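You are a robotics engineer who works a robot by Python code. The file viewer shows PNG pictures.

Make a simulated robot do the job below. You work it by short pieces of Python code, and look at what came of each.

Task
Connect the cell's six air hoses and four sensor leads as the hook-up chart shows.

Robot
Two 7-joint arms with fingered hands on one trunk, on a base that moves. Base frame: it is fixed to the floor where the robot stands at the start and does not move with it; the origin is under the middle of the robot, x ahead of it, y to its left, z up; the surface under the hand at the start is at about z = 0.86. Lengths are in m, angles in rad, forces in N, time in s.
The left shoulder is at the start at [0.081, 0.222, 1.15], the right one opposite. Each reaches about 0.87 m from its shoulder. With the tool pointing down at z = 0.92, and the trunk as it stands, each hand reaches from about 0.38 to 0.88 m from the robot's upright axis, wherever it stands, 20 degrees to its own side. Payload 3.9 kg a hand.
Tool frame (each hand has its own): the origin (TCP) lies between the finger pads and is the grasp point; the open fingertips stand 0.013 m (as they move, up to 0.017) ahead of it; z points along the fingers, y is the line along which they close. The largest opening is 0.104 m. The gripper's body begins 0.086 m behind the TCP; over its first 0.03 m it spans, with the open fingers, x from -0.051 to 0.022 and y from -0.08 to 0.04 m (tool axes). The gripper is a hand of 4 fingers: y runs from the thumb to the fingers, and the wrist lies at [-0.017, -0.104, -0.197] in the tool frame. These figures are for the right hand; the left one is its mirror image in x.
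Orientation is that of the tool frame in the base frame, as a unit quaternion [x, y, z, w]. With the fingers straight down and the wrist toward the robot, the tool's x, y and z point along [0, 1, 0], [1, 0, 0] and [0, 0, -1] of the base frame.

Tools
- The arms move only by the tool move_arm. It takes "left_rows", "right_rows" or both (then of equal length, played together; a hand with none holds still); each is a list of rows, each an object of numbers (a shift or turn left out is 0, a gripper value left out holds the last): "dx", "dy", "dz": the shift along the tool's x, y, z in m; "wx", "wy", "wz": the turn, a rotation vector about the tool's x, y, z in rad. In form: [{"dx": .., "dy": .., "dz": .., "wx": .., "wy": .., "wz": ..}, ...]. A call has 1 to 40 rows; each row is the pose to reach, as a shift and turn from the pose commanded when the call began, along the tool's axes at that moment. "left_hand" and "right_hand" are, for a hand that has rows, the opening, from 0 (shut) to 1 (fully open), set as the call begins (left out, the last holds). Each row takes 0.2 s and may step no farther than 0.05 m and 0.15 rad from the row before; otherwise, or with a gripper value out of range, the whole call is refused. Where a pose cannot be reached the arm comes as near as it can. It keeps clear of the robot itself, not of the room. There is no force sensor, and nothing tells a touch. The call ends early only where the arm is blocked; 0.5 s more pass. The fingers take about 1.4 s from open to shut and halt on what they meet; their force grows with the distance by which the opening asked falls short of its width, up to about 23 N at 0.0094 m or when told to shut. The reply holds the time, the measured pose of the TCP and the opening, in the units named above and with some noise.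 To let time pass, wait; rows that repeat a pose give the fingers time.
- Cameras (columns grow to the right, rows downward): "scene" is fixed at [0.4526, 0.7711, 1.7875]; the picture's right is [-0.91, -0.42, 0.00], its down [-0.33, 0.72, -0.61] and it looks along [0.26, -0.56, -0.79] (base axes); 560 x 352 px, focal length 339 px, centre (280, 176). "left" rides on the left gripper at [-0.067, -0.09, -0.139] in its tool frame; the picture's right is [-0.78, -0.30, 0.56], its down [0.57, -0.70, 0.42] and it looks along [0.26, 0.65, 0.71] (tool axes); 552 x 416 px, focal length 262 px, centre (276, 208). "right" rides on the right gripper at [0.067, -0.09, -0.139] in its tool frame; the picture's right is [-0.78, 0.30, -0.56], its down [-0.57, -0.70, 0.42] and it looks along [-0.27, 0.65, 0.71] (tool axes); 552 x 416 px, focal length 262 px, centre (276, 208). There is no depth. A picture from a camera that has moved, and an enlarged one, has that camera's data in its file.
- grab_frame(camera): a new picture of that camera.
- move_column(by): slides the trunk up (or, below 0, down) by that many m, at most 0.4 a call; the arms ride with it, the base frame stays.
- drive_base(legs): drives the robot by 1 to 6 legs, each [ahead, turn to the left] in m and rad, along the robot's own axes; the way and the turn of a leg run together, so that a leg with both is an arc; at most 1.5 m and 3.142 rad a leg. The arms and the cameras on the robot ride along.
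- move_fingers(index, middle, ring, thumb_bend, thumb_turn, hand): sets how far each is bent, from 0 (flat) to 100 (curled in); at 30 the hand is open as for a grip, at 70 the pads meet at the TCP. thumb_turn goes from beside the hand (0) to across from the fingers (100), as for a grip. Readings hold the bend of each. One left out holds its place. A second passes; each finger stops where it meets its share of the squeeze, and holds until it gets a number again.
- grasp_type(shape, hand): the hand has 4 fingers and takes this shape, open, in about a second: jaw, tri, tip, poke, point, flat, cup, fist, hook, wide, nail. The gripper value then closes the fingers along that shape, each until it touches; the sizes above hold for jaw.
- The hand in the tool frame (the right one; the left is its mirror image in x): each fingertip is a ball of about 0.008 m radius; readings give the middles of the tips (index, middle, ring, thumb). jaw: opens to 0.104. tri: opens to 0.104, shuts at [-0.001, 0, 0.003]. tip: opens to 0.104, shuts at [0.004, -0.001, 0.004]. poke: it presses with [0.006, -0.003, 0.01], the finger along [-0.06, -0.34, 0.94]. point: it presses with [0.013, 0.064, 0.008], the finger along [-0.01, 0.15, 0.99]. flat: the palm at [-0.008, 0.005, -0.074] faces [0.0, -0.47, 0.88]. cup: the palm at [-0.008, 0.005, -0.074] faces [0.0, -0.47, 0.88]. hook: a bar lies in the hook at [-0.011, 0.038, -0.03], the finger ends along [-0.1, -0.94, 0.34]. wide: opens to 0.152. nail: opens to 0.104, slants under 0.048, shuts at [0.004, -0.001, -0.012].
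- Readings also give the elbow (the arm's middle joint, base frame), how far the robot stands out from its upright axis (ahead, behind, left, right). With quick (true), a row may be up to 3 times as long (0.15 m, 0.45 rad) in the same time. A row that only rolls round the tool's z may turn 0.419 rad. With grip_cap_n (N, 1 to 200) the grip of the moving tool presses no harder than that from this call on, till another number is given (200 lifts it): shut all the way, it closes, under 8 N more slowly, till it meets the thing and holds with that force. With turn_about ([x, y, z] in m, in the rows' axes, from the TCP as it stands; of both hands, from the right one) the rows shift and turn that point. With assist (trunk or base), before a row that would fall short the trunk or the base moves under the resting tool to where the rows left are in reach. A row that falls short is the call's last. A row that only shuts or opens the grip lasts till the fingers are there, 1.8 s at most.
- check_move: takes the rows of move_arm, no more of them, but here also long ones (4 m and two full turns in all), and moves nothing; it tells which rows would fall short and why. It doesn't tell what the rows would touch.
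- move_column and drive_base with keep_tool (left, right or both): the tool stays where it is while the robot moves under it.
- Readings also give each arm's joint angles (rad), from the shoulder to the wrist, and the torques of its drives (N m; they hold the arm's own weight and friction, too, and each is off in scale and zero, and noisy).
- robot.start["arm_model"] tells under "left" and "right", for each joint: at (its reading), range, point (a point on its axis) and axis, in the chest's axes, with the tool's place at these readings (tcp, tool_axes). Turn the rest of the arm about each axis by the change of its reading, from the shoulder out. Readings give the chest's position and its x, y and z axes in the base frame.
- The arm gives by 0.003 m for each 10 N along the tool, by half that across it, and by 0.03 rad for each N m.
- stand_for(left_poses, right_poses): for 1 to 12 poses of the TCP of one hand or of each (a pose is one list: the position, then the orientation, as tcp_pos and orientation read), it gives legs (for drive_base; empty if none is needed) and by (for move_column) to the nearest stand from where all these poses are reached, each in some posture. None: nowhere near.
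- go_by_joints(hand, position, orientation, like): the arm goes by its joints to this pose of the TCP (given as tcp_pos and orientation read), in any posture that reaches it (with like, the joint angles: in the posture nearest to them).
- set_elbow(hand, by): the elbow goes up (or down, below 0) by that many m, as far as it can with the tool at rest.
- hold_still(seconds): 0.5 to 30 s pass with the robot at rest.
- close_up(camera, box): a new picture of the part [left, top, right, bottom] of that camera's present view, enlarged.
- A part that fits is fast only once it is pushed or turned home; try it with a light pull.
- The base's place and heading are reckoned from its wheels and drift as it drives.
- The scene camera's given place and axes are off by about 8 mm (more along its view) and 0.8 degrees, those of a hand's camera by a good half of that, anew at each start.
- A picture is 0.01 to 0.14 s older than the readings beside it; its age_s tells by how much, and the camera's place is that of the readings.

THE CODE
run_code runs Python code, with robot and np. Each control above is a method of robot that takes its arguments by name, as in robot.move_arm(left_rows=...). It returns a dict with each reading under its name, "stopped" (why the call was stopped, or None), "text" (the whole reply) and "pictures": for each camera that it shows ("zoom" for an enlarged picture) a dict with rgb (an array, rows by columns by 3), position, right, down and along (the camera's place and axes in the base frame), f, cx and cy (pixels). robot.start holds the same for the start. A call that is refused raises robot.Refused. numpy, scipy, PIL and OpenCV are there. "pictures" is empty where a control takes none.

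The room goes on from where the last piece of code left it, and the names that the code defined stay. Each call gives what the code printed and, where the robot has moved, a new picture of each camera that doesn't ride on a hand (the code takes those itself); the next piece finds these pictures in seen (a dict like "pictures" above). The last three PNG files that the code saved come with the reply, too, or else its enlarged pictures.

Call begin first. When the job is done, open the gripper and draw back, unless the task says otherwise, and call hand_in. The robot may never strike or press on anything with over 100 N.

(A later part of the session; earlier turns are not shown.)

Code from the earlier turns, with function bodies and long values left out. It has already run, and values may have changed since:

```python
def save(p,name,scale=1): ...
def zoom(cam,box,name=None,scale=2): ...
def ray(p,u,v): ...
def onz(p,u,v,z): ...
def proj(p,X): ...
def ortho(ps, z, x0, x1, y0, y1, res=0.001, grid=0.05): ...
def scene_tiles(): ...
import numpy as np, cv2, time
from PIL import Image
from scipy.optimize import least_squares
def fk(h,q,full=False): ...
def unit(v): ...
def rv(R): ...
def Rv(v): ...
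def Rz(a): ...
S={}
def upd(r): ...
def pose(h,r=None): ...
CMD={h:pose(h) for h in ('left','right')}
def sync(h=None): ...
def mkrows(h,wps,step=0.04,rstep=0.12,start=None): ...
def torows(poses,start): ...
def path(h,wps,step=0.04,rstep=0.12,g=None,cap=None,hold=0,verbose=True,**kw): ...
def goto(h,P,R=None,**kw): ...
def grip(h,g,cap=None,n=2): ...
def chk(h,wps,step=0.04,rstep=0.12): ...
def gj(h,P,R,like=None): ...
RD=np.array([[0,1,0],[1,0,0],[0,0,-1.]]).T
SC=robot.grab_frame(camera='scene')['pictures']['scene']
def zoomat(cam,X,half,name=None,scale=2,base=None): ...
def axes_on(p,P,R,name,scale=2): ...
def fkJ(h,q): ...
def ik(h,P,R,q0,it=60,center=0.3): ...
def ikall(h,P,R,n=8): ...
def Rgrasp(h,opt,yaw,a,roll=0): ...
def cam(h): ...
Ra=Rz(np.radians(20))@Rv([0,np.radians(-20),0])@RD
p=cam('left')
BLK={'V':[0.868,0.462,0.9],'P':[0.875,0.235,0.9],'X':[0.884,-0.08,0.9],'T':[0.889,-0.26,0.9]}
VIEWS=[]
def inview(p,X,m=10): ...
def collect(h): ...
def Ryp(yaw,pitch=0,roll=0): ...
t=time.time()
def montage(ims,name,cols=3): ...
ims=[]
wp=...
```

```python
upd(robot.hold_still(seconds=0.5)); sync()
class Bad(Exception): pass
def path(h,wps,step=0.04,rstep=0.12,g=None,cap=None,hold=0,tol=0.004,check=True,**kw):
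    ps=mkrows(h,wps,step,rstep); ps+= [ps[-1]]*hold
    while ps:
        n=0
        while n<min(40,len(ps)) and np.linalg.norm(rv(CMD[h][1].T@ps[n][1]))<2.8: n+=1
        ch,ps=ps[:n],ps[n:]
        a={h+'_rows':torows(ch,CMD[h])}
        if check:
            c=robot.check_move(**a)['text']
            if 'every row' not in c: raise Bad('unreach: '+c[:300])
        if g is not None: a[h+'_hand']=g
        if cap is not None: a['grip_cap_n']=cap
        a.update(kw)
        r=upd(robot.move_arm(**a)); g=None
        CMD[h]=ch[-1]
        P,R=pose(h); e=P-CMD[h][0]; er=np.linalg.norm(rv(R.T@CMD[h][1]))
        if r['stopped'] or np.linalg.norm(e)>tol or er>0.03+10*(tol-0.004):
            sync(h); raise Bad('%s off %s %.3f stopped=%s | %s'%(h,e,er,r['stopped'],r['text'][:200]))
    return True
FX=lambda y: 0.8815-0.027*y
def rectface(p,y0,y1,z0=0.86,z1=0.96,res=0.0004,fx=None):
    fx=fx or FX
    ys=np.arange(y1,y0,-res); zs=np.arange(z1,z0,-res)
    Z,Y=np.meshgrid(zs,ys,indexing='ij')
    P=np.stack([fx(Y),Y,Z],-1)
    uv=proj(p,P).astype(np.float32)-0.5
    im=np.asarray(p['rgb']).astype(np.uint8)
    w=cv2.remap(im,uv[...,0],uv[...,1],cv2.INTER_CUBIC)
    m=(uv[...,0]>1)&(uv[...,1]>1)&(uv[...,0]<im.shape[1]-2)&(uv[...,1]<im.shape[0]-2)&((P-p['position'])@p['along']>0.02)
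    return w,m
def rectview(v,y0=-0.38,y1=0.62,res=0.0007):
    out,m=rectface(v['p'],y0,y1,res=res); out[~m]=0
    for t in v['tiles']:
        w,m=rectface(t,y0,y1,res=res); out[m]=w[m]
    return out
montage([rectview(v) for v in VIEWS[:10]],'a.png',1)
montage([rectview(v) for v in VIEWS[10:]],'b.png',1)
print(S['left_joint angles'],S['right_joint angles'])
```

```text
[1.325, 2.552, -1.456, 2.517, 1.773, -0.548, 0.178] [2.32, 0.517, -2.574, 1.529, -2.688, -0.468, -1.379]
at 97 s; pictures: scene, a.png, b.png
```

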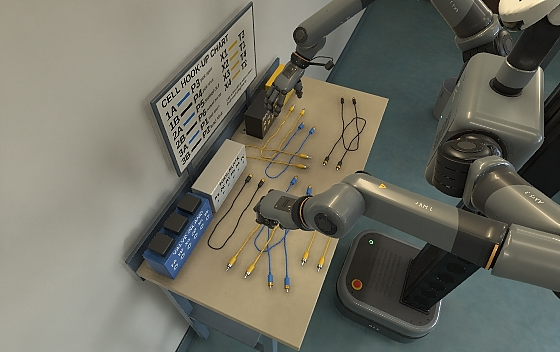

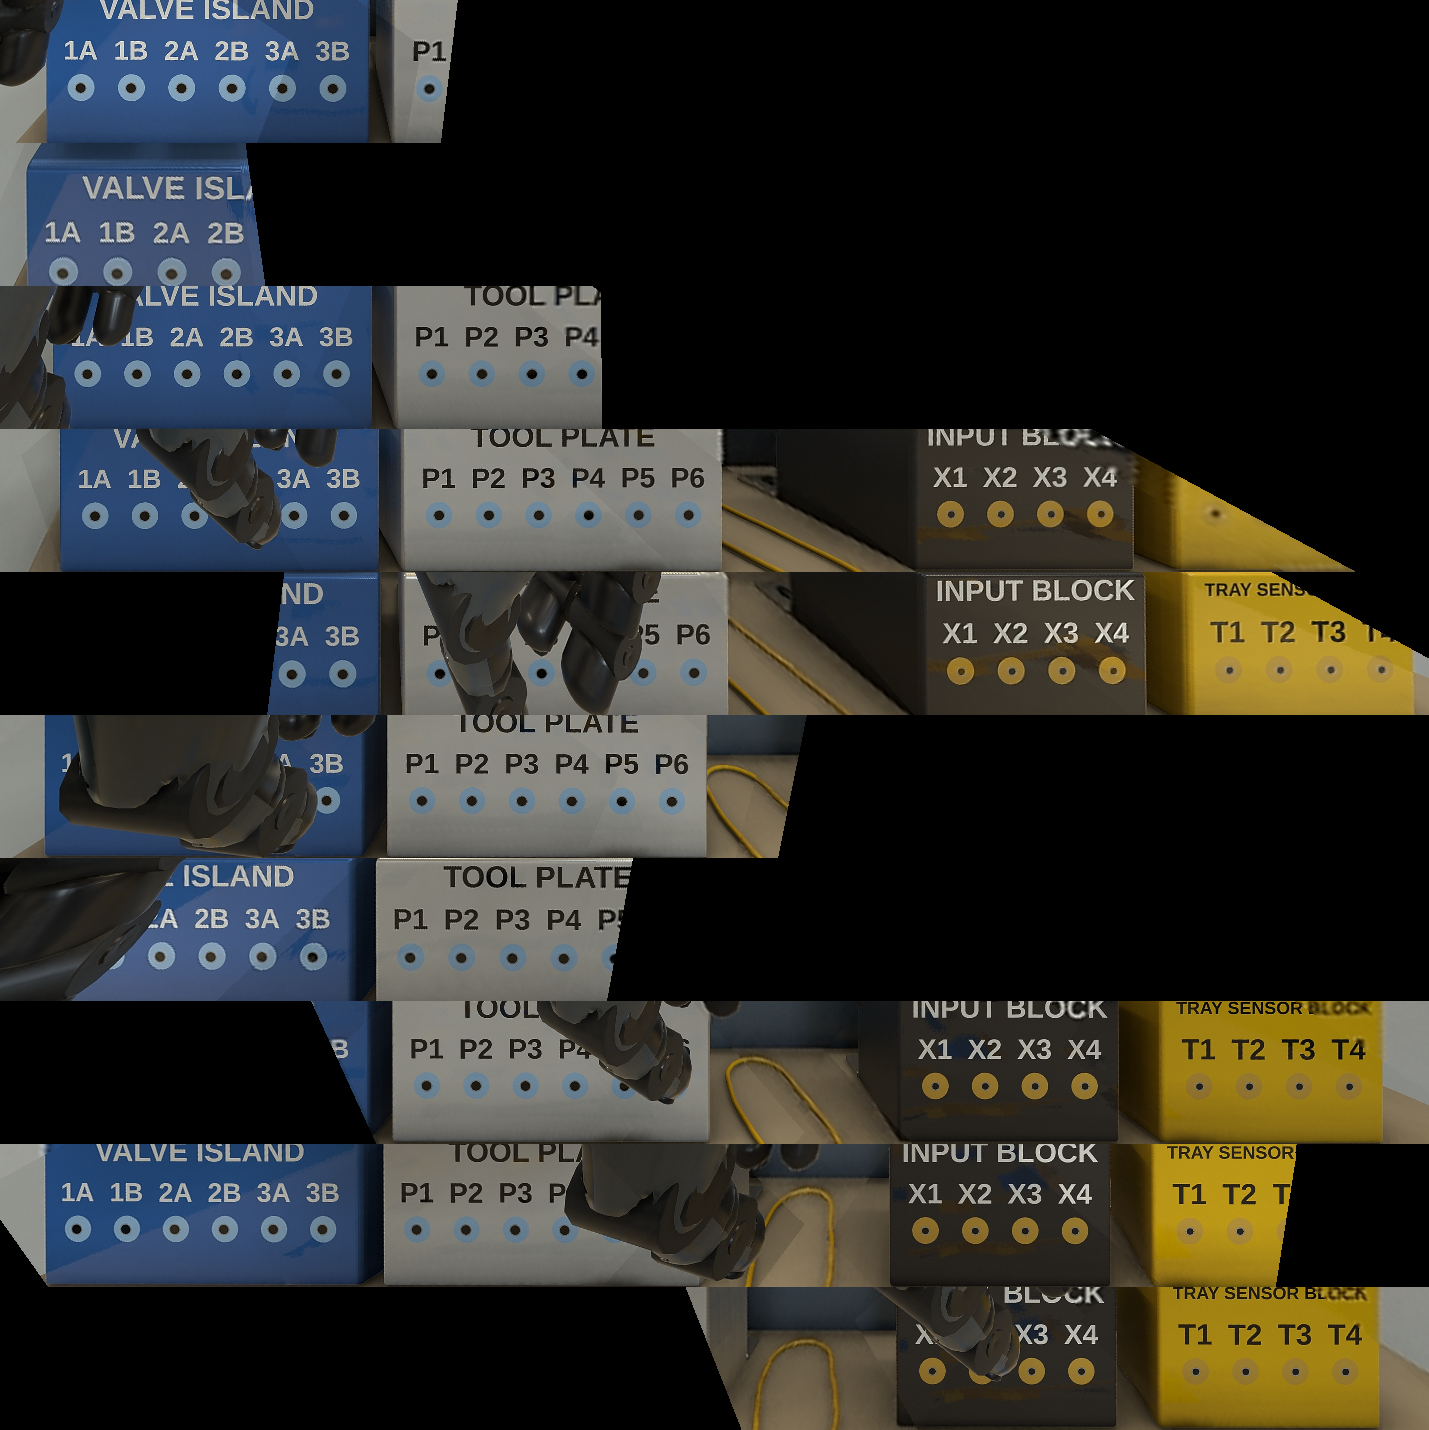

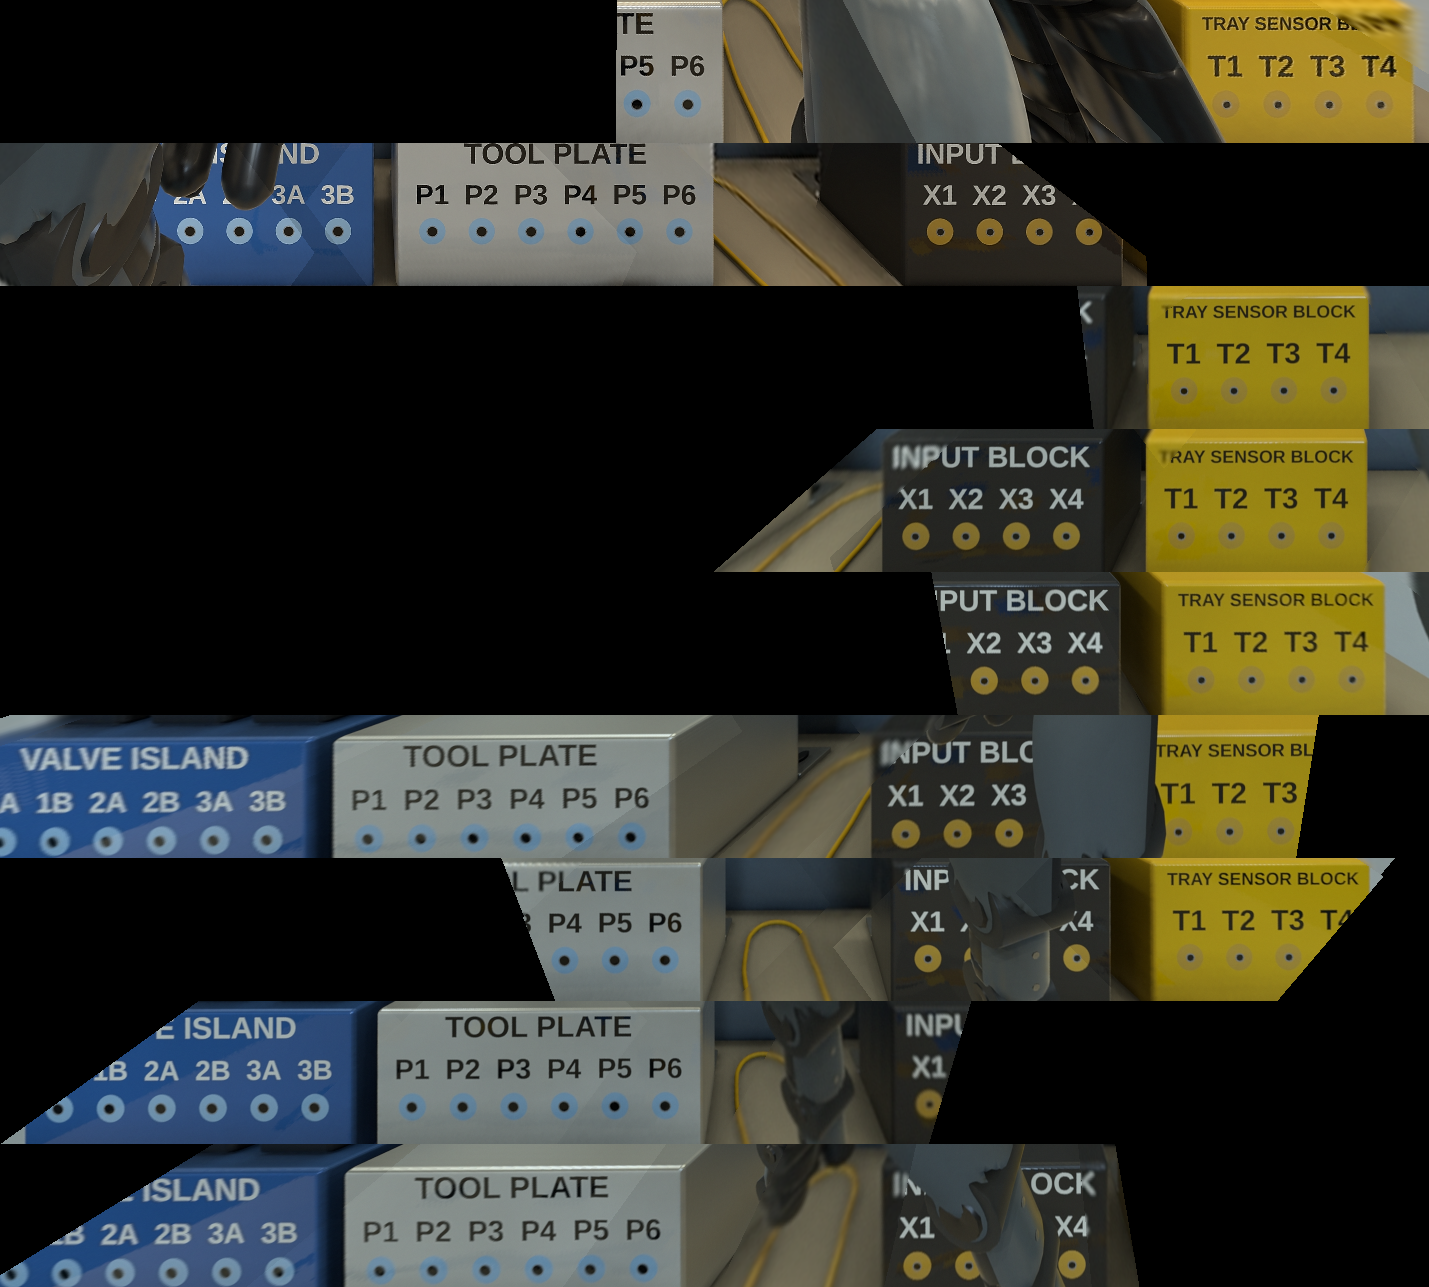

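```python
NAMES={'V':['1A','1B','2A','2B','3A','3B'],'P':['P%d'%i for i in range(1,7)],'X':['X%d'%i for i in range(1,5)],'T':['T%d'%i for i in range(1,5)]}
Y0={'V':0.559,'P':0.319,'X':-0.031,'T':-0.214}
SOCK={}
for b in NAMES:
    for i,n in enumerate(NAMES[b]):
        y=Y0[b]-0.0343*i; SOCK[n]=np.array([0.870-0.027*y,y,0.906])
CAL={'left':np.zeros(6),'right':np.zeros(6),'scene':np.zeros(6)}
def fix(p,c,cal=None):
    d=CAL[c] if cal is None else cal
    R=np.stack([p['right'],p['down'],p['along']],1)
    U,_,Vt=np.linalg.svd(R); R=U@Vt
    R2=R@cv2.Rodrigues(np.array(d[3:6],float))[0]
    q=dict(p); q.update(position=np.array(p['position'])+R@d[:3],right=R2[:,0],down=R2[:,1],along=R2[:,2]); return q
FYAW=0.027
def detsock(p,n,win=0.014,res=0.0002):
    X=SOCK[n]; ey=np.array([-np.sin(FYAW),np.cos(FYAW),0]); ez=np.array([0,0,1.])
    g=np.arange(-win-0.006,win+0.006+1e-9,res)
    P=X+g[None,:,None]*ey+g[:,None,None]*ez
    if ((P-p['position'])@p['along']).min()<0.02: return None
    uv=proj(p,P).astype(np.float32)-0.5
    im=np.asarray(p['rgb']).astype(np.float32); H,W=im.shape[:2]
    w=cv2.remap(im,uv[...,0],uv[...,1],cv2.INTER_LINEAR,borderValue=0)
    gr=w[...,2] if n[0] not in 'XT' else w[...,0]
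    rh=0.0033 if n[0] not in 'XT' else 0.0021
    t=np.arange(-0.006,0.006+1e-9,res); rr=np.hypot(t[:,None],t[None,:])
    T=cv2.GaussianBlur((rr>rh).astype(np.float32),(0,0),2)
    m=cv2.matchTemplate(gr,T,cv2.TM_CCOEFF_NORMED)
    _,sc,_,loc=cv2.minMaxLoc(m)
    if sc<0.8: return None
    k=len(t); pat=gr[loc[1]:loc[1]+k,loc[0]:loc[0]+k]
    lo=np.median(pat[rr<rh*0.5]); hi=np.median(pat[(rr>0.0048)&(rr<0.006)])
    if hi-lo<25: return None
    wt=np.clip((0.5*(hi+lo)-pat)/(0.3*(hi-lo))+0.5,0,1)*(rr<rh+0.0015)
    cy=(wt*t[:,None]).sum()/wt.sum(); cx=(wt*t[None,:]).sum()/wt.sum()
    Q=X+(g[loc[0]]+0.006+cx)*ey+(g[loc[1]]+0.006+cy)*ez
    u,v=proj(p,Q)
    if not(8<u<W-8 and 8<v<H-8): return None
    return np.array([u,v]),sc,np.sqrt(wt.sum()/np.pi)*res
VIEWS.append(dict(h='scene',p=SC,tiles=[zoomat('scene',np.array(c)+[0,dy,0],47,base=SC) for k,c in BLK.items() for dy in [0]]))
def gather(views):
    obs=[]
    for iv,v in enumerate(views):
        for n in SOCK:
            best=None
            for t in v['tiles']:
                d=detsock(fix(t,v['h']),n)
                if d and (best is None or d[1]>best[0][1]): best=(d,t)
            if best: obs.append((iv,v['h'],n,best[0][0],best[1],best[0][2]))
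    return obs
def BA(obs,fs=0.001):
    ns=list(SOCK); cs=list(CAL)
    x0=np.r_[np.concatenate([CAL[c] for c in cs]),np.concatenate([SOCK[n] for n in ns])]
    def f(x,raw=False):
        out=[]
        for iv,h,n,uv,t,_ in obs:
            p=fix(t,h,x[6*cs.index(h):6*cs.index(h)+6]); X=x[18+3*ns.index(n):21+3*ns.index(n)]
            out.append((proj(p,X)-uv)/p['f']*((X-p['position'])@p['along']))
        out=np.array(out)
        if raw: return out
        return np.r_[out.ravel(),x[:18]*np.tile([0.03]*3+[0.02]*3,3)]
    r=least_squares(f,x0,loss='soft_l1',f_scale=fs,max_nfev=15,x_scale=0.01)
    for i,c in enumerate(cs): CAL[c]=r.x[6*i:6*i+6]
    for i,n in enumerate(ns): SOCK[n]=r.x[18+3*i:21+3*i]
    return f(r.x,True)
for it in range(2):
    obs=gather(VIEWS); e=BA(obs); print(len(obs),np.sqrt((e**2).mean())*1000,np.median(np.abs(e))*1000)
print(CAL)
for n in SOCK: print(n,SOCK[n],sum(o[2]==n for o in obs),np.median([o[5] for o in obs if o[2]==n]).round(4))
for iv in range(len(VIEWS)):
    m=np.array([o[0]==iv for o in obs])
    if m.any(): print(iv,VIEWS[iv]['h'],m.sum(),e[m].mean(0)*1000,e[m].std(0)*1000)
```

```text
162 0.5956894437686692 0.35780462092211696
189 0.6316510437460635 0.4065430870276224
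{'left': array([ 0.0042,  0.0045, -0.004 , -0.0044, -0.0013,  0.    ]), 'right': array([ 0.0024, -0.0014, -0.0087, -0.0002,  0.0058,  0.0028]), 'scene': array([-0.,  0.,  0., -0., -0., -0.])}
1A [0.8529 0.5557 0.9005] 6 0.0034
1B [0.8537 0.5215 0.9009] 8 0.0033
2A [0.8546 0.4874 0.9008] 10 0.0034
2B [0.8555 0.4533 0.9007] 9 0.0034
3A [0.8564 0.4192 0.9008] 10 0.0034
3B [0.8573 0.3852 0.9008] 11 0.0034
P1 [0.8593 0.3203 0.9007] 11 0.0034
P2 [0.8602 0.2862 0.9008] 10 0.0034
P3 [0.8611 0.2522 0.9007] 11 0.0034
P4 [0.8619 0.2183 0.9008] 11 0.0033
P5 [0.8629 0.1842 0.9007] 9 0.0033
P6 [0.8639 0.1502 0.9006] 9 0.0034
X1 [ 0.8698 -0.0288  0.9001] 10 0.0023
X2 [ 0.8706 -0.0632  0.8999] 9 0.0023
X3 [ 0.8718 -0.0973  0.8999] 9 0.0023
X4 [ 0.8729 -0.1313  0.8999] 10 0.0023
T1 [ 0.8749 -0.2094  0.8998] 10 0.0023
T2 [ 0.8759 -0.2436  0.8998] 10 0.0023
T3 [ 0.877  -0.2778  0.8997] 9 0.0023
T4 [ 0.8778 -0.3117  0.8999] 7 0.0023
0 left 6 [-0.3752 -0.2969] [0.2704 0.1226]
1 left 4 [0.2758 0.1631] [0.133  0.1205]
2 left 10 [0.5272 0.5431] [0.1151 0.1142]
3 left 15 [ 0.6779 -0.0267] [0.3941 0.2115]
4 left 14 [-0.214  -0.3182] [0.4342 0.22  ]
5 left 7 [-0.0619 -0.0926] [0.1668 0.0628]
6 left 8 [-2.1127  0.0148] [0.0615 0.0565]
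7 left 12 [ 0.2657 -0.4699] [0.1504 0.2615]
8 left 16 [ 0.1016 -0.2629] [0.2088 0.2165]
9 left 7 [0.4765 0.3624] [0.1424 0.085 ]
10 left 6 [-0.3873  1.5264] [0.4778 0.6569]
11 left 14 [-0.6198  0.2032] [0.2606 0.0904]
12 right 4 [0.7417 0.5655] [0.0758 0.0645]
13 right 8 [-0.8631 -0.0399] [0.2374 0.1555]
14 right 7 [-0.434  -0.7487] [0.0596 0.0876]
15 right 18 [ 0.4121 -0.7919] [0.1378 0.2677]
16 right 8 [0.6768 0.6501] [0.1726 0.1897]
17 right 11 [-0.6734  0.1653] [0.048  0.1683]
18 right 14 [0.0496 0.7195] [0.2467 0.4133]
at 97 s; pictures: 207_zoom.png, 208_zoom.png, 209_zoom.png
```

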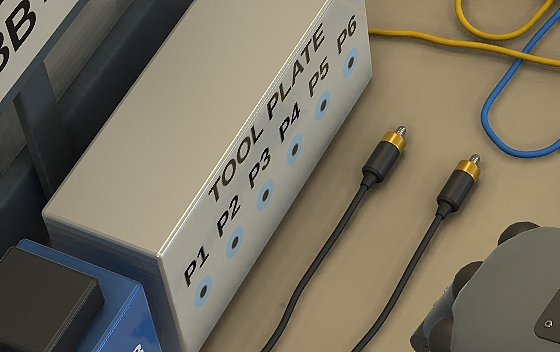

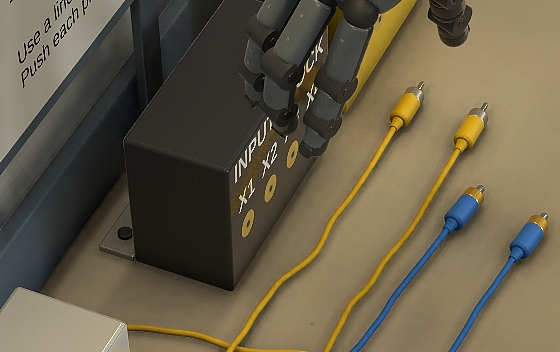

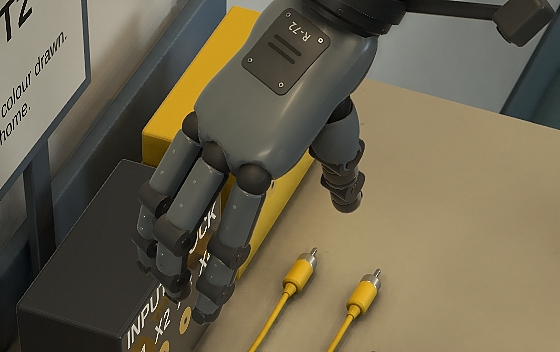

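```python
def chest(): return np.array(S['chest position']),np.array(S['chest axes']).T
def tochest(P,R):
    c,Rc=chest(); return Rc.T@(np.asarray(P)-c),Rc.T@R
P,R=pose('right'); print(P)
print(chk('right',[(P+[-0.06,-0.05,0.1],None)]))
for h,P,R in [('left',[0.62,0.42,1.15],Ryp(0)),('right',[0.62,-0.35,1.15],Ryp(0))]:
    o=ikall(h,*tochest(P,R),n=12)
    for mg,q,pts in o: print(h,round(mg,2),q,pts[3])
```

```text
[ 0.7958 -0.0544  1.0241]
right hand would fall short: row 2, 3, 4 (row 2: joint 3, 5 at its end (1 is at the shoulder); short by 0.005 m and 0.0 rad; another posture of the arm reaches the last pose; with assist the robot looks for a place from which the rows are in reach)
right fingertips at the last pose, as now bent (base frame): [[0.75, -0.047, 1.117], [0.772, -0.055, 1.118], [0.794, -0.064, 1.125], [0.714, -0.161, 1.125]]
left 0.37 [ 2.2151 -0.0333  1.9761  2.0665 -1.3937 -1.4517 -1.5782] [0.3189 0.1002 0.1642]
left 0.33 [ 2.1257 -0.0723  1.8995  2.0715 -1.3359 -1.5338 -1.5598] [0.33   0.0971 0.1397]
left 0.15 [-0.4791  1.2667  0.8491  2.3641  1.3722 -1.4286  0.4557] [ 0.0105  0.5027 -0.0559]
left 0.08 [ 2.1923 -0.0875  2.0442  2.437   1.862   1.4969  1.2331] [0.3202 0.0878 0.1501]
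left 0.07 [ 1.2487  2.4456 -1.2272  2.4447  1.7791 -0.783   0.4088] [-0.0343  0.4499  0.1393]
left 0.06 [ 0.8447  2.5037 -1.1084  2.1088 -0.8342  0.6302  2.9179] [-0.0178  0.4264  0.1847]
left 0.04 [ 0.7973  2.522  -1.0854  2.1137 -0.7856  0.6074  2.884 ] [-0.0162  0.4213  0.1913]
left 0.04 [ 0.7773  2.5303 -1.0761  2.116  -0.7635  0.5975  2.8684] [-0.0154  0.419   0.1941]
left 0.02 [ 0.9472  2.4697 -1.1626  2.1008 -0.9256  0.6778  2.978 ] [-0.0206  0.4362  0.171 ]
right 0.19 [ 2.4832 -0.2067  2.2047  2.2039 -1.4612 -1.2737 -1.4757] [ 0.2582 -0.0397  0.1895]
right 0.14 [ 1.4613  2.3026 -1.3798  2.2232 -1.356   0.9202 -2.858 ] [-0.003  -0.4758  0.114 ]
right 0.14 [ 1.4215  2.3063 -1.3474  2.2231 -1.3421  0.9073 -2.8621] [-0.0035 -0.4742  0.1177]
right 0.02 [-0.4579  1.388   0.7822  2.4955  1.35   -1.3849  0.69  ] [ 0.0285 -0.51   -0.0274]
right 0.02 [-0.4074  1.362   0.7455  2.4975  1.3359 -1.4174  0.6838] [ 0.0329 -0.5094 -0.0371]
right 0.01 [-0.2024  1.2221  0.6076  2.5053  1.2591 -1.5773  0.6472] [ 0.0572 -0.5011 -0.0839]
at 97 s; pictures: scene
```

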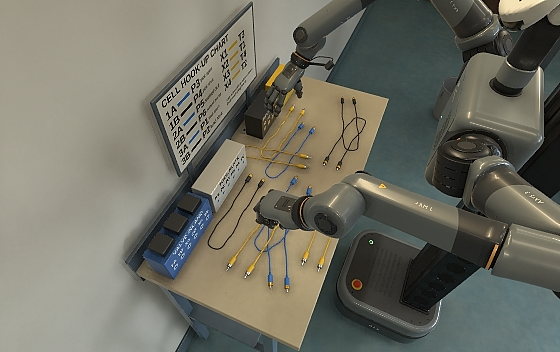

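```python
upd(robot.move_column(by=0.12)); sync()
QN=np.array([0.0,1.2,0.5,1.9,1.2,-1.3,0.5])
def iknat(h,P,R,q0=None):
    q,e,mg,pts=ik(h,*tochest(P,R),QN if q0 is None else q0,it=80); return q,e,mg
for h,P,R in [('right',[0.66,-0.33,1.17],Ryp(10,10)),('left',[0.66,0.5,1.17],Ryp(10,10))]:
    q,e,mg=iknat(h,P,R); print(q,e,mg)
    gj(h,P,R,like=q); print(S[h+'_joint angles'],pose(h)[0])
```

```text
[-0.3979  1.1347  0.3196  2.4892  0.9068 -1.0738  0.4816] 1.6653345369377348e-16 0.024025851575280033
[-0.38, 1.119, 0.312, 2.489, 0.904, -1.093, 0.475] [ 0.6601 -0.3301  1.1698]
[-0.3659  0.9105  0.5385  2.2266  0.866  -1.2211  0.3299] 1.1443916996305594e-16 0.2867049433170368
[-0.36, 0.901, 0.539, 2.225, 0.864, -1.23, 0.325] [0.6585 0.5001 1.1695]
at 108 s; pictures: scene
```

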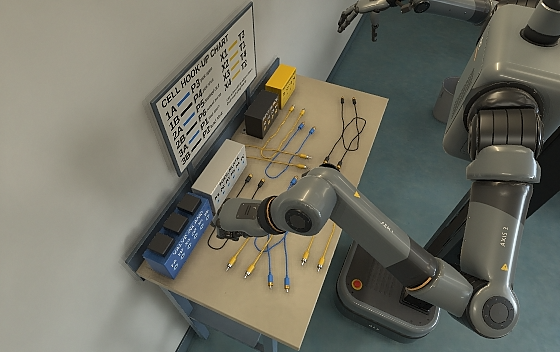

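```python
def mg_at(h,P,R,cz,b=(0.197,0.0,0.0)):
    Rc=Rz(b[2]); c=np.array([b[0],b[1],cz]); best=-1
    for q0 in (QN,[-0.5,0.8,0,1.8,0.3,-0.6,1.2],[0.8,1.2,0.2,1.5,1.3,-1.3,-0.8]):
        q,e,mg,pts=ik(h,Rc.T@(np.array(P)-c),Rc.T@R,q0,it=30)
        if e<1e-3: best=max(best,mg)
        if best>0.3: break
    return best
a=np.radians(27)
for cz in [1.2,1.35]:
  print('cz',cz)
  for x in [0.55,0.68,0.82]:
    for y in [0.5,0.3,0.1,-0.1]:
        print(x,y,' '.join('%5.2f'%mg_at('left',[x,y,0.88],Rgrasp('left','B',np.radians(ps),a),cz) for ps in range(-180,180,30)))
upd(robot.grasp_type(shape='tip',hand='left'))
for tt in [100,95,90]:
    upd(robot.move_fingers(hand='left',index=63,thumb_bend=63,middle=100,ring=100,thumb_turn=tt)); print(tt,S['left_bend'],S['left_fingertips'])
```

```text
cz 1.2
0.55 0.5  0.27  0.38  0.54  0.56  0.30  0.16  0.18  0.34  0.23  0.18  0.21  0.18
0.55 0.3  0.48  0.44  0.34  0.02 -1.00 -1.00  0.10  0.15  0.15  0.27  0.28  0.34
0.55 0.1  0.38  0.17 -1.00 -1.00  0.00  0.20  0.23 -1.00  0.40  0.37  0.39  0.50
0.55 -0.1  0.59  0.33  0.22  0.29  0.43  0.15 -1.00 -1.00  0.20  0.24  0.39  0.60
0.68 0.5 -1.00  0.29  0.56  0.84  0.57  0.46  0.51  0.36  0.25  0.21  0.10 -1.00
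0.68 0.3  0.36  0.59  0.59  0.34  0.22  0.26  0.32  0.12  0.29  0.24  0.19  0.23
0.68 0.1  0.56  0.63  0.36  0.24  0.27  0.36  0.15 -1.00  0.28  0.21  0.23  0.35
0.68 -0.1  0.70  0.77  0.55  0.51  0.42  0.19 -1.00 -1.00 -1.00 -1.00 -1.00  0.38
0.82 0.5 -1.00 -1.00 -1.00  0.89  1.01  0.90  0.60  0.34  0.30 -1.00 -1.00 -1.00
0.82 0.3 -1.00  0.42  0.81  0.81  0.65  0.65  0.32  0.22  0.24 -1.00 -1.00 -1.00
0.82 0.1 -1.00  0.69  0.92  0.69  0.66  0.41  0.21  0.02 -1.00 -1.00 -1.00 -1.00
0.82 -0.1 -1.00  0.63  0.82  0.78  0.62  0.33  0.12 -1.00 -1.00 -1.00 -1.00 -1.00
cz 1.35
0.55 0.5  0.38  0.42  0.64  0.74  0.62  0.54  0.57  0.48  0.33  0.37  0.32  0.36
0.55 0.3  0.55  0.72  0.56  0.39  0.35  0.39  0.52  0.35  0.32  0.38  0.38  0.44
0.55 0.1  0.72  0.52  0.37  0.35  0.46  0.59  0.37  0.12  0.40  0.41  0.45  0.55
0.55 -0.1  0.76  0.69  0.60  0.68  0.51  0.26  0.01 -1.00 -1.00 -1.00  0.29  0.58
0.68 0.5 -1.00 -1.00  0.60  0.98  0.90  0.82  0.68  0.54  0.38  0.33 -1.00 -1.00
0.68 0.3  0.40  0.64  0.93  0.68  0.61  0.66  0.55  0.33  0.36  0.31  0.25  0.26
0.68 0.1  0.61  0.89  0.71  0.62  0.67  0.58  0.33  0.12  0.30  0.23  0.22  0.38
0.68 -0.1  0.50  0.74  0.77  0.67  0.50  0.26  0.03 -1.00 -1.00 -1.00 -1.00 -1.00
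0.82 0.5 -1.00 -1.00 -1.00 -1.00  1.06  0.92  0.77  0.57 -1.00 -1.00 -1.00 -1.00
0.82 0.3 -1.00 -1.00  0.76  1.10  0.94  0.75  0.58  0.37 -1.00 -1.00 -1.00 -1.00
0.82 0.1 -1.00 -1.00  0.91  0.90  0.74  0.56  0.36 -1.00 -1.00 -1.00 -1.00 -1.00
0.82 -0.1 -1.00 -1.00  0.60  0.58  0.44  0.21 -1.00 -1.00 -1.00 -1.00 -1.00 -1.00
100 [47.0, 100.0, 100.0, 63.0, 100.0] [[-0.01, 0.0325, 0.0074], [0.0111, -0.007, -0.056], [0.0295, -0.0093, -0.0624], [-0.0003, -0.0178, 0.0031]]
95 [57.0, 100.0, 100.0, 63.0, 97.0] [[-0.0096, 0.0227, 0.0057], [0.0111, -0.007, -0.056], [0.0295, -0.0093, -0.0624], [-0.0067, -0.0187, 0.0029]]
90 [63.0, 100.0, 100.0, 63.0, 91.0] [[-0.0075, 0.0164, 0.004], [0.0111, -0.007, -0.056], [0.0295, -0.0093, -0.0624], [-0.0138, -0.0201, 0.0028]]
at 113 s; pictures: scene
```

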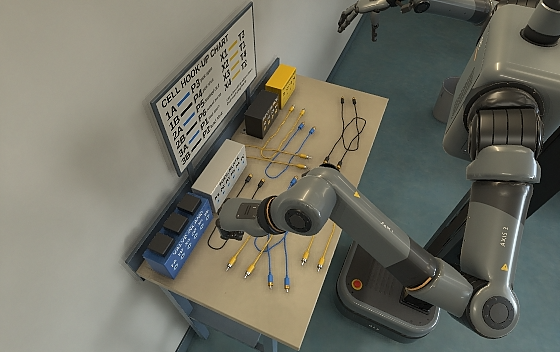

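```python
GC={'left':np.array([-0.0078,-0.001,0.0035]),'right':np.array([0.0078,-0.001,0.0035])}
TILT=np.radians(27)
def gpose(h,X,yaw,a=None,roll=0.0,opt='B'):
    R=Rgrasp(h,opt,yaw,TILT if a is None else a,roll); return np.asarray(X,float)-R@GC[h],R
def fing(h,**k):
    r=upd(robot.move_fingers(hand=h,**k)); return np.array(r[h+'_fingertips'])
print(fing('left',index=57,thumb_bend=58,thumb_turn=94))
def ccam(h): return fix(cam(h),h)
def zc(h,X,rad,base=None):
    p=base or ccam(h)
    d=(np.asarray(X)-p['position'])@p['along']
    half=np.clip(rad/d*p['f'],46.7,200)
    return fix(zoomat(h,X,half,base=p),h)
def plane(p,O,ex,ey,xr,yr,res):
    xs=np.arange(xr[0],xr[1],res); ys=np.arange(yr[1],yr[0],-res)
    P=np.asarray(O)+xs[None,:,None]*np.asarray(ex)+ys[:,None,None]*np.asarray(ey)
    uv=proj(p,P).astype(np.float32)-0.5
    return cv2.remap(np.asarray(p['rgb']).astype(np.uint8),uv[...,0],uv[...,1],cv2.INTER_CUBIC)
PV=[]
K=np.array([0.783,0.17,0.868])
for X,yaw in [([0.76,0.24,0.96],-90),([0.76,0.26,0.96],-50),([0.72,0.2,0.97],-120)]:
    goto('left',*gpose('left',X,np.radians(yaw)))
    p=ccam('left'); PV.append((p,zc('left',K,0.04,p),zc('left',[0.69,0.05,0.868],0.04,p)))
montage([x['rgb'] for v in PV for x in v],'a.png')
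print(S['left_joint angles'])
```

```text
[[-0.0092  0.0266  0.0037]
 [ 0.0111 -0.007  -0.056 ]
 [ 0.0295 -0.0093 -0.0624]
 [-0.0088 -0.0273  0.0029]]
[0.145, 0.712, -0.237, 1.78, 1.262, -1.122, -0.089]
at 120 s; pictures: scene, a.png
```

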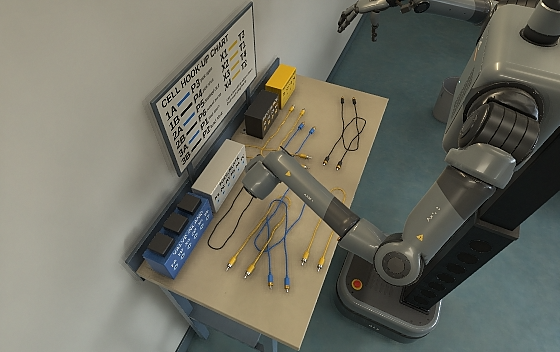

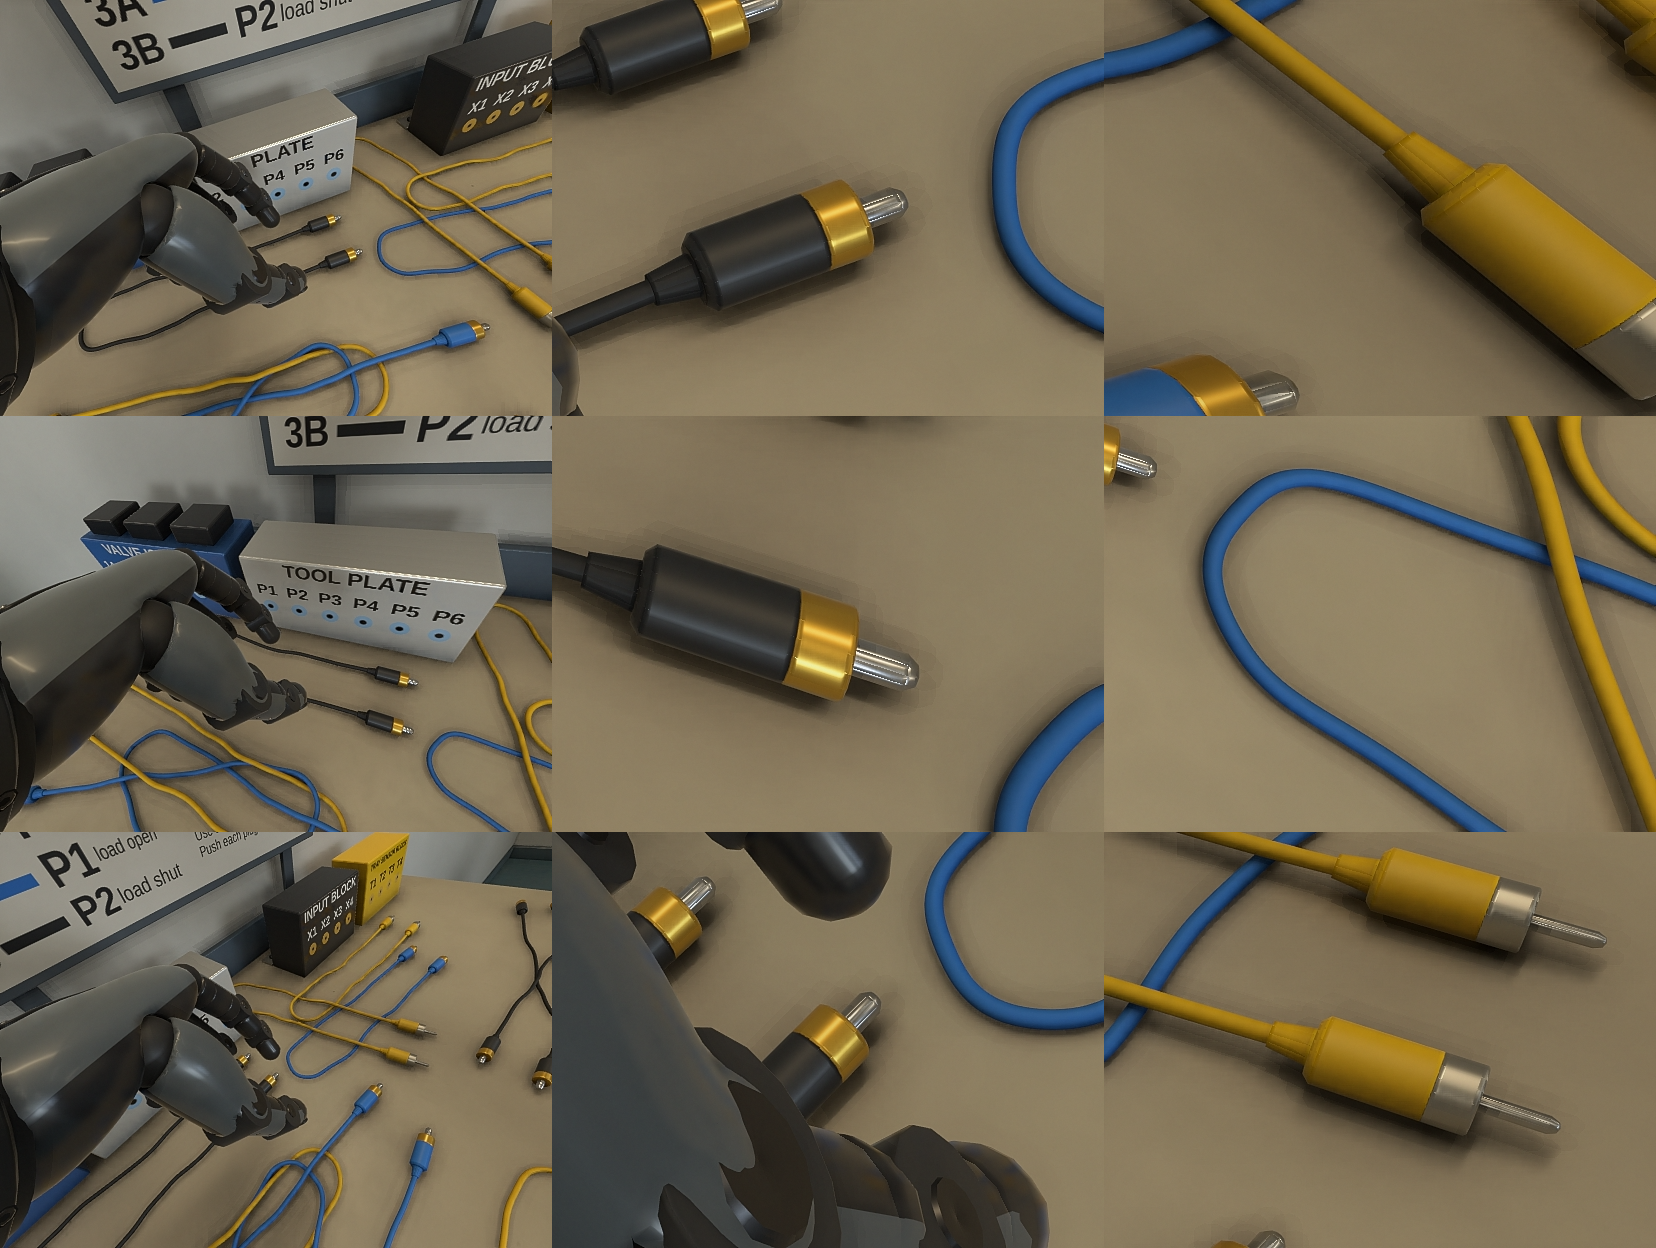

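```python
def tri(obs):
    A=np.zeros((3,3)); b=np.zeros(3)
    for p,u,v in obs:
        o,d=ray(p,u,v); M=np.eye(3)-np.outer(d,d); A+=M; b+=M@o
    X=np.linalg.solve(A,b)
    return X,[np.linalg.norm(np.cross(X-ray(p,u,v)[0],ray(p,u,v)[1]))*1000 for p,u,v in obs]
print(tri([(PV[0][1],894-552,204),(PV[1][1],902-552,671-416),(PV[2][1],866-552,1007-832)]))
print(tri([(PV[0][1],655-552,289),(PV[1][1],586-552,568-416)]))
def bill(p,O,d,xr=(-0.05,0.025),yr=(-0.014,0.014),res=0.0001,grid=True):
    O=np.asarray(O); d=unit(d); n=unit(np.cross(O-p['position'],d))*-1
    im=plane(p,O,d,n,xr,yr,res)
    if grid:
        ov=im.copy()
        for s in np.arange(np.ceil(xr[0]/0.005-1e-6)*0.005,xr[1],0.005):
            j=int(round((s-xr[0])/res)); cv2.line(ov,(j,0),(j,im.shape[0]),(255,0,0) if abs(s)<1e-6 else (255,255,255),1); cv2.putText(im,'%d'%round(s*1000),(j+2,12),0,0.4,(255,255,255),1)
        for s in np.arange(np.ceil(yr[0]/0.005-1e-6)*0.005,yr[1],0.005):
            i=int(round((yr[1]-s)/res)); cv2.line(ov,(0,i),(im.shape[1],i),(255,0,0) if abs(s)<1e-6 else (255,255,255),1)
        im=cv2.addWeighted(ov,0.3,im,0.7,0)
    return im
A=tri([(PV[0][1],894-552,204),(PV[1][1],902-552,671-416),(PV[2][1],866-552,1007-832)])[0]
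B=tri([(PV[0][1],655-552,289),(PV[1][1],586-552,568-416)])[0]
d=unit(A-B); O=A-0.008*d
ims=[bill(PV[i][1],O,d) for i in range(3)]
z=A[2]
A2=onz(PV[2][2],1551-1104,1124-832,z); B2=onz(PV[2][2],1273-1104,1034-832,z); d2=unit(A2-B2)
ims.append(bill(PV[2][2],A2-0.013*d2,d2))
montage(ims,'a.png',2)
# table height from the bottom corner of the tool plate
p=PV[1][0]; 
montage([rectface(PV[1][0],0.10,0.36,0.85,0.99,0.0003,fx=lambda y:0.8679-0.027*y)[0]],'b.png',1)
```

```text
(array([0.7781, 0.1611, 0.8726]), [np.float64(0.7940586430514422), np.float64(0.7543829524128829), np.float64(1.4179976030707253)])
(array([0.778 , 0.2045, 0.872 ]), [np.float64(0.18035956395832192), np.float64(0.1803595639585274)])
at 120 s; pictures: a.png, b.png
```

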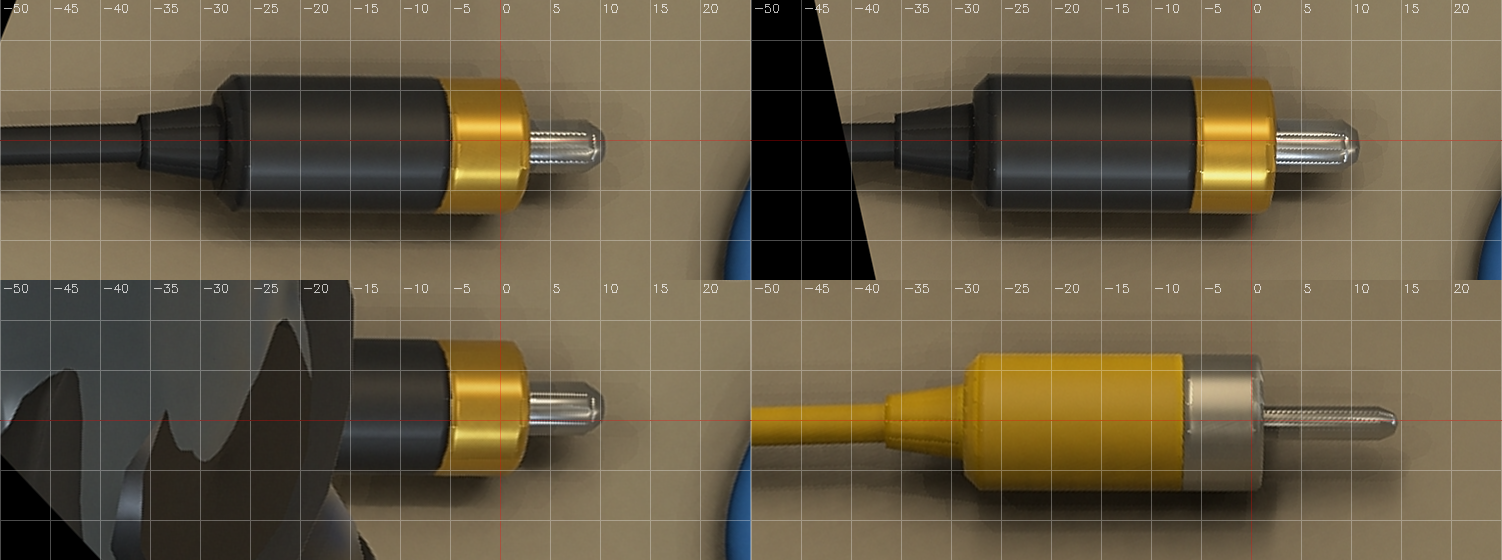

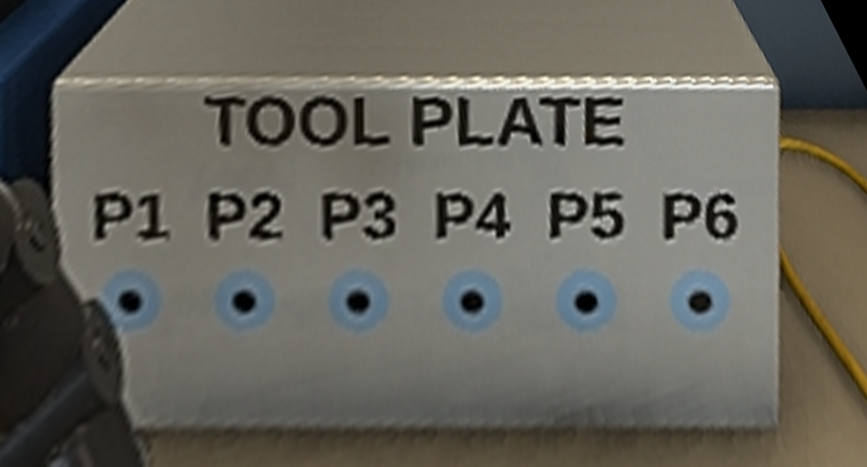

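```python
ZT=0.8625; ZP=ZT+0.007
def pmodel(kind,smin=-0.04):
    Lp,rp=(0.0082,0.00265) if kind!='y' else (0.0139,0.00177)
    side=[(s,0.00695,1.) for s in np.arange(-0.0275,-0.0085,0.001)]+[(s,0.0068,1.) for s in np.arange(-0.007,-0.0011,0.001)]
    side+=[(s,rp,0.8) for s in np.arange(0.003,Lp-0.0017,0.001)]
    side+=[(s,0.0036-(-s-0.0305)*0.0011/0.008,0.6) for s in np.arange(-0.038,-0.033,0.001)]
    side=np.array([x for x in side if x[0]>=smin])
    return dict(side=side,Lp=Lp,rp=rp,smin=smin)
def contour(p,O,d,M):
    # O,d: (N,3) -> points (N,K,3), normals in 3D (N,K,3), weights (K)
    C=np.asarray(p['position']); v=O-0.01*d-C
    n=np.cross(v,d); n/=np.linalg.norm(n,axis=1,keepdims=True)
    w=np.cross(n,d); w*=-np.sign((w*v).sum(1,keepdims=True))   # toward the camera
    s,r,wt=M['side'].T
    pts=[];nr=[];W=[]
    for sg in (1,-1):
        pts.append(O[:,None]+s[None,:,None]*d[:,None]+sg*r[None,:,None]*n[:,None]); nr.append(np.repeat(sg*n[:,None],len(s),1)); W.append(wt)
    th=np.radians(np.linspace(-70,70,13))
    rad=np.cos(th)[None,:,None]*w[:,None]+np.sin(th)[None,:,None]*n[:,None]
    pts.append(O[:,None]-0.008*d[:,None]+0.0069*rad); nr.append(np.repeat(d[:,None],len(th),1)); W.append(np.ones(len(th))*1.2)
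    # front outline of the collar: near arc
    th=np.radians(np.array([-60,-50,-40,-32,32,40,50,60]))
    sg=np.sign((d*(O-C)).sum(1))[:,None,None]
    rad=np.cos(th)[None,:,None]*w[:,None]*sg+np.sin(th)[None,:,None]*n[:,None]
    pts.append(O[:,None]-0.0002*d[:,None]+0.0062*rad); nr.append(np.repeat(d[:,None],len(th),1)); W.append(np.ones(len(th))*0.6)
    t=np.array([-0.3,0,0.3])*M['rp']
    pts.append(O[:,None]+M['Lp']*d[:,None]+t[None,:,None]*n[:,None]); nr.append(np.repeat(d[:,None],3,1)); W.append(np.ones(3)*0.7)
    return np.concatenate(pts,1),np.concatenate(nr,1),np.concatenate(W)
def grads(p,sig):
    im=np.asarray(p['rgb']).astype(np.float32)
    im=np.sqrt(im+8)*16
    im=cv2.GaussianBlur(im,(0,0),sig)
    return cv2.Sobel(im,cv2.CV_32F,1,0)/8*sig,cv2.Sobel(im,cv2.CV_32F,0,1)/8*sig
def cscore(p,G,O,d,M,occ=None,per=False):
    pts,nr,W=contour(p,O,d,M)
    uv=proj(p,pts); 
    C=np.asarray(p['position'])
    # image normal = perpendicular to the projected tangent
    tg=np.cross(pts-C,nr); tg/=np.linalg.norm(tg,axis=2,keepdims=True)
    t2=proj(p,pts+tg*0.001)-uv; t2/=np.linalg.norm(t2,axis=2,keepdims=True)
    nx,ny=t2[...,1],-t2[...,0]
    u=(uv[...,0]-0.5).astype(np.float32); v=(uv[...,1]-0.5).astype(np.float32)
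    gx=cv2.remap(G[0],u,v,cv2.INTER_LINEAR,borderValue=0); gy=cv2.remap(G[1],u,v,cv2.INTER_LINEAR,borderValue=0)
    gn=np.linalg.norm(gx*nx[...,None]+gy*ny[...,None],axis=2); gt=np.linalg.norm(-gx*ny[...,None]+gy*nx[...,None],axis=2)
    g=np.maximum(gn-0.7*gt,0); g=g/(g+12)
    if occ is not None: W=W*occ
    return g if per else (g*W).sum(1)/W.sum()
def fitplug(views,kind,f,x0,sd,smin=-0.04,N=300,stages=((0.0012,7),(0.0005,6),(0.0002,8)),prior=None,occs=None,seed=0):
    M=pmodel(kind,smin); rg=np.random.default_rng(seed)
    mu=np.array(x0,float); C=np.diag(np.array(sd,float)**2); best=mu.copy()
    for blur,its in stages:
        Gs=[]
        for p in views:
            D=(f(mu[None])[0][0]-p['position'])@p['along']
            Gs.append(grads(p,max(0.8,blur/D*p['f'])))
        for it in range(its):
            X=rg.multivariate_normal(mu,C,N); X[0]=best; X[1]=mu
            O,d=f(X)
            sc=sum(cscore(p,G,O,d,M,None if occs is None else occs[i]) for i,(p,G) in enumerate(zip(views,Gs)))/len(views)
            if prior is not None: sc=sc-prior(X)
            k=np.argsort(-sc)[:N//10]; best=X[k[0]].copy(); bs=sc[k[0]]
            E=X[k]; Cn=(E-mu).T@(E-mu)/len(k); mu=E.mean(0); C=0.25*C+0.75*Cn
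        C=C*2+np.diag((np.array(sd)*0.04)**2)
    return best,bs
def ftable(X,z=None):
    O=np.c_[X[:,0],X[:,1],np.full(len(X),ZP if z is None else z)]; d=np.c_[np.cos(X[:,2]),np.sin(X[:,2]),np.zeros(len(X))]
    return O+0.015*d,d
def overlay(p,O,d,kind,smin=-0.04,scale=1,crop=None):
    im=cv2.resize(np.asarray(p['rgb']).astype(np.uint8),None,fx=scale,fy=scale,interpolation=cv2.INTER_CUBIC)
    pts,_,_=contour(p,np.asarray(O)[None],np.asarray(d)[None],pmodel(kind,smin))
    for u,v in proj(p,pts[0])*scale: cv2.circle(im,(int((u-0.5)*16),int((v-0.5)*16)),16,(255,0,0),-1,cv2.LINE_AA,4)
    return im
ims=[]
t=time.time()
for p,kind,x0 in [(PV[0][1],'k',[0.779,0.182,-np.pi/2]),(PV[1][1],'k',[0.779,0.182,-np.pi/2]),(PV[2][2],'y',list((A2-0.027*d2)[:2])+[np.arctan2(d2[1],d2[0])])]:
    x,sc=fitplug([p],kind,ftable,x0,[0.003,0.003,0.1]); print(x,sc,time.time()-t)
    O,d=ftable(x[None]); ims.append(overlay(p,O[0],d[0],kind))
montage(ims,'a.png')
```

```text
[ 0.7789  0.182  -1.5732] 0.5073086847323435 0.34595203399658203
[ 0.7788  0.1819 -1.577 ] 0.5484798667896501 0.6692893505096436
[ 0.6841  0.0572 -2.9475] 0.5285977667593466 1.0228824615478516
at 120 s; pictures: a.png
```

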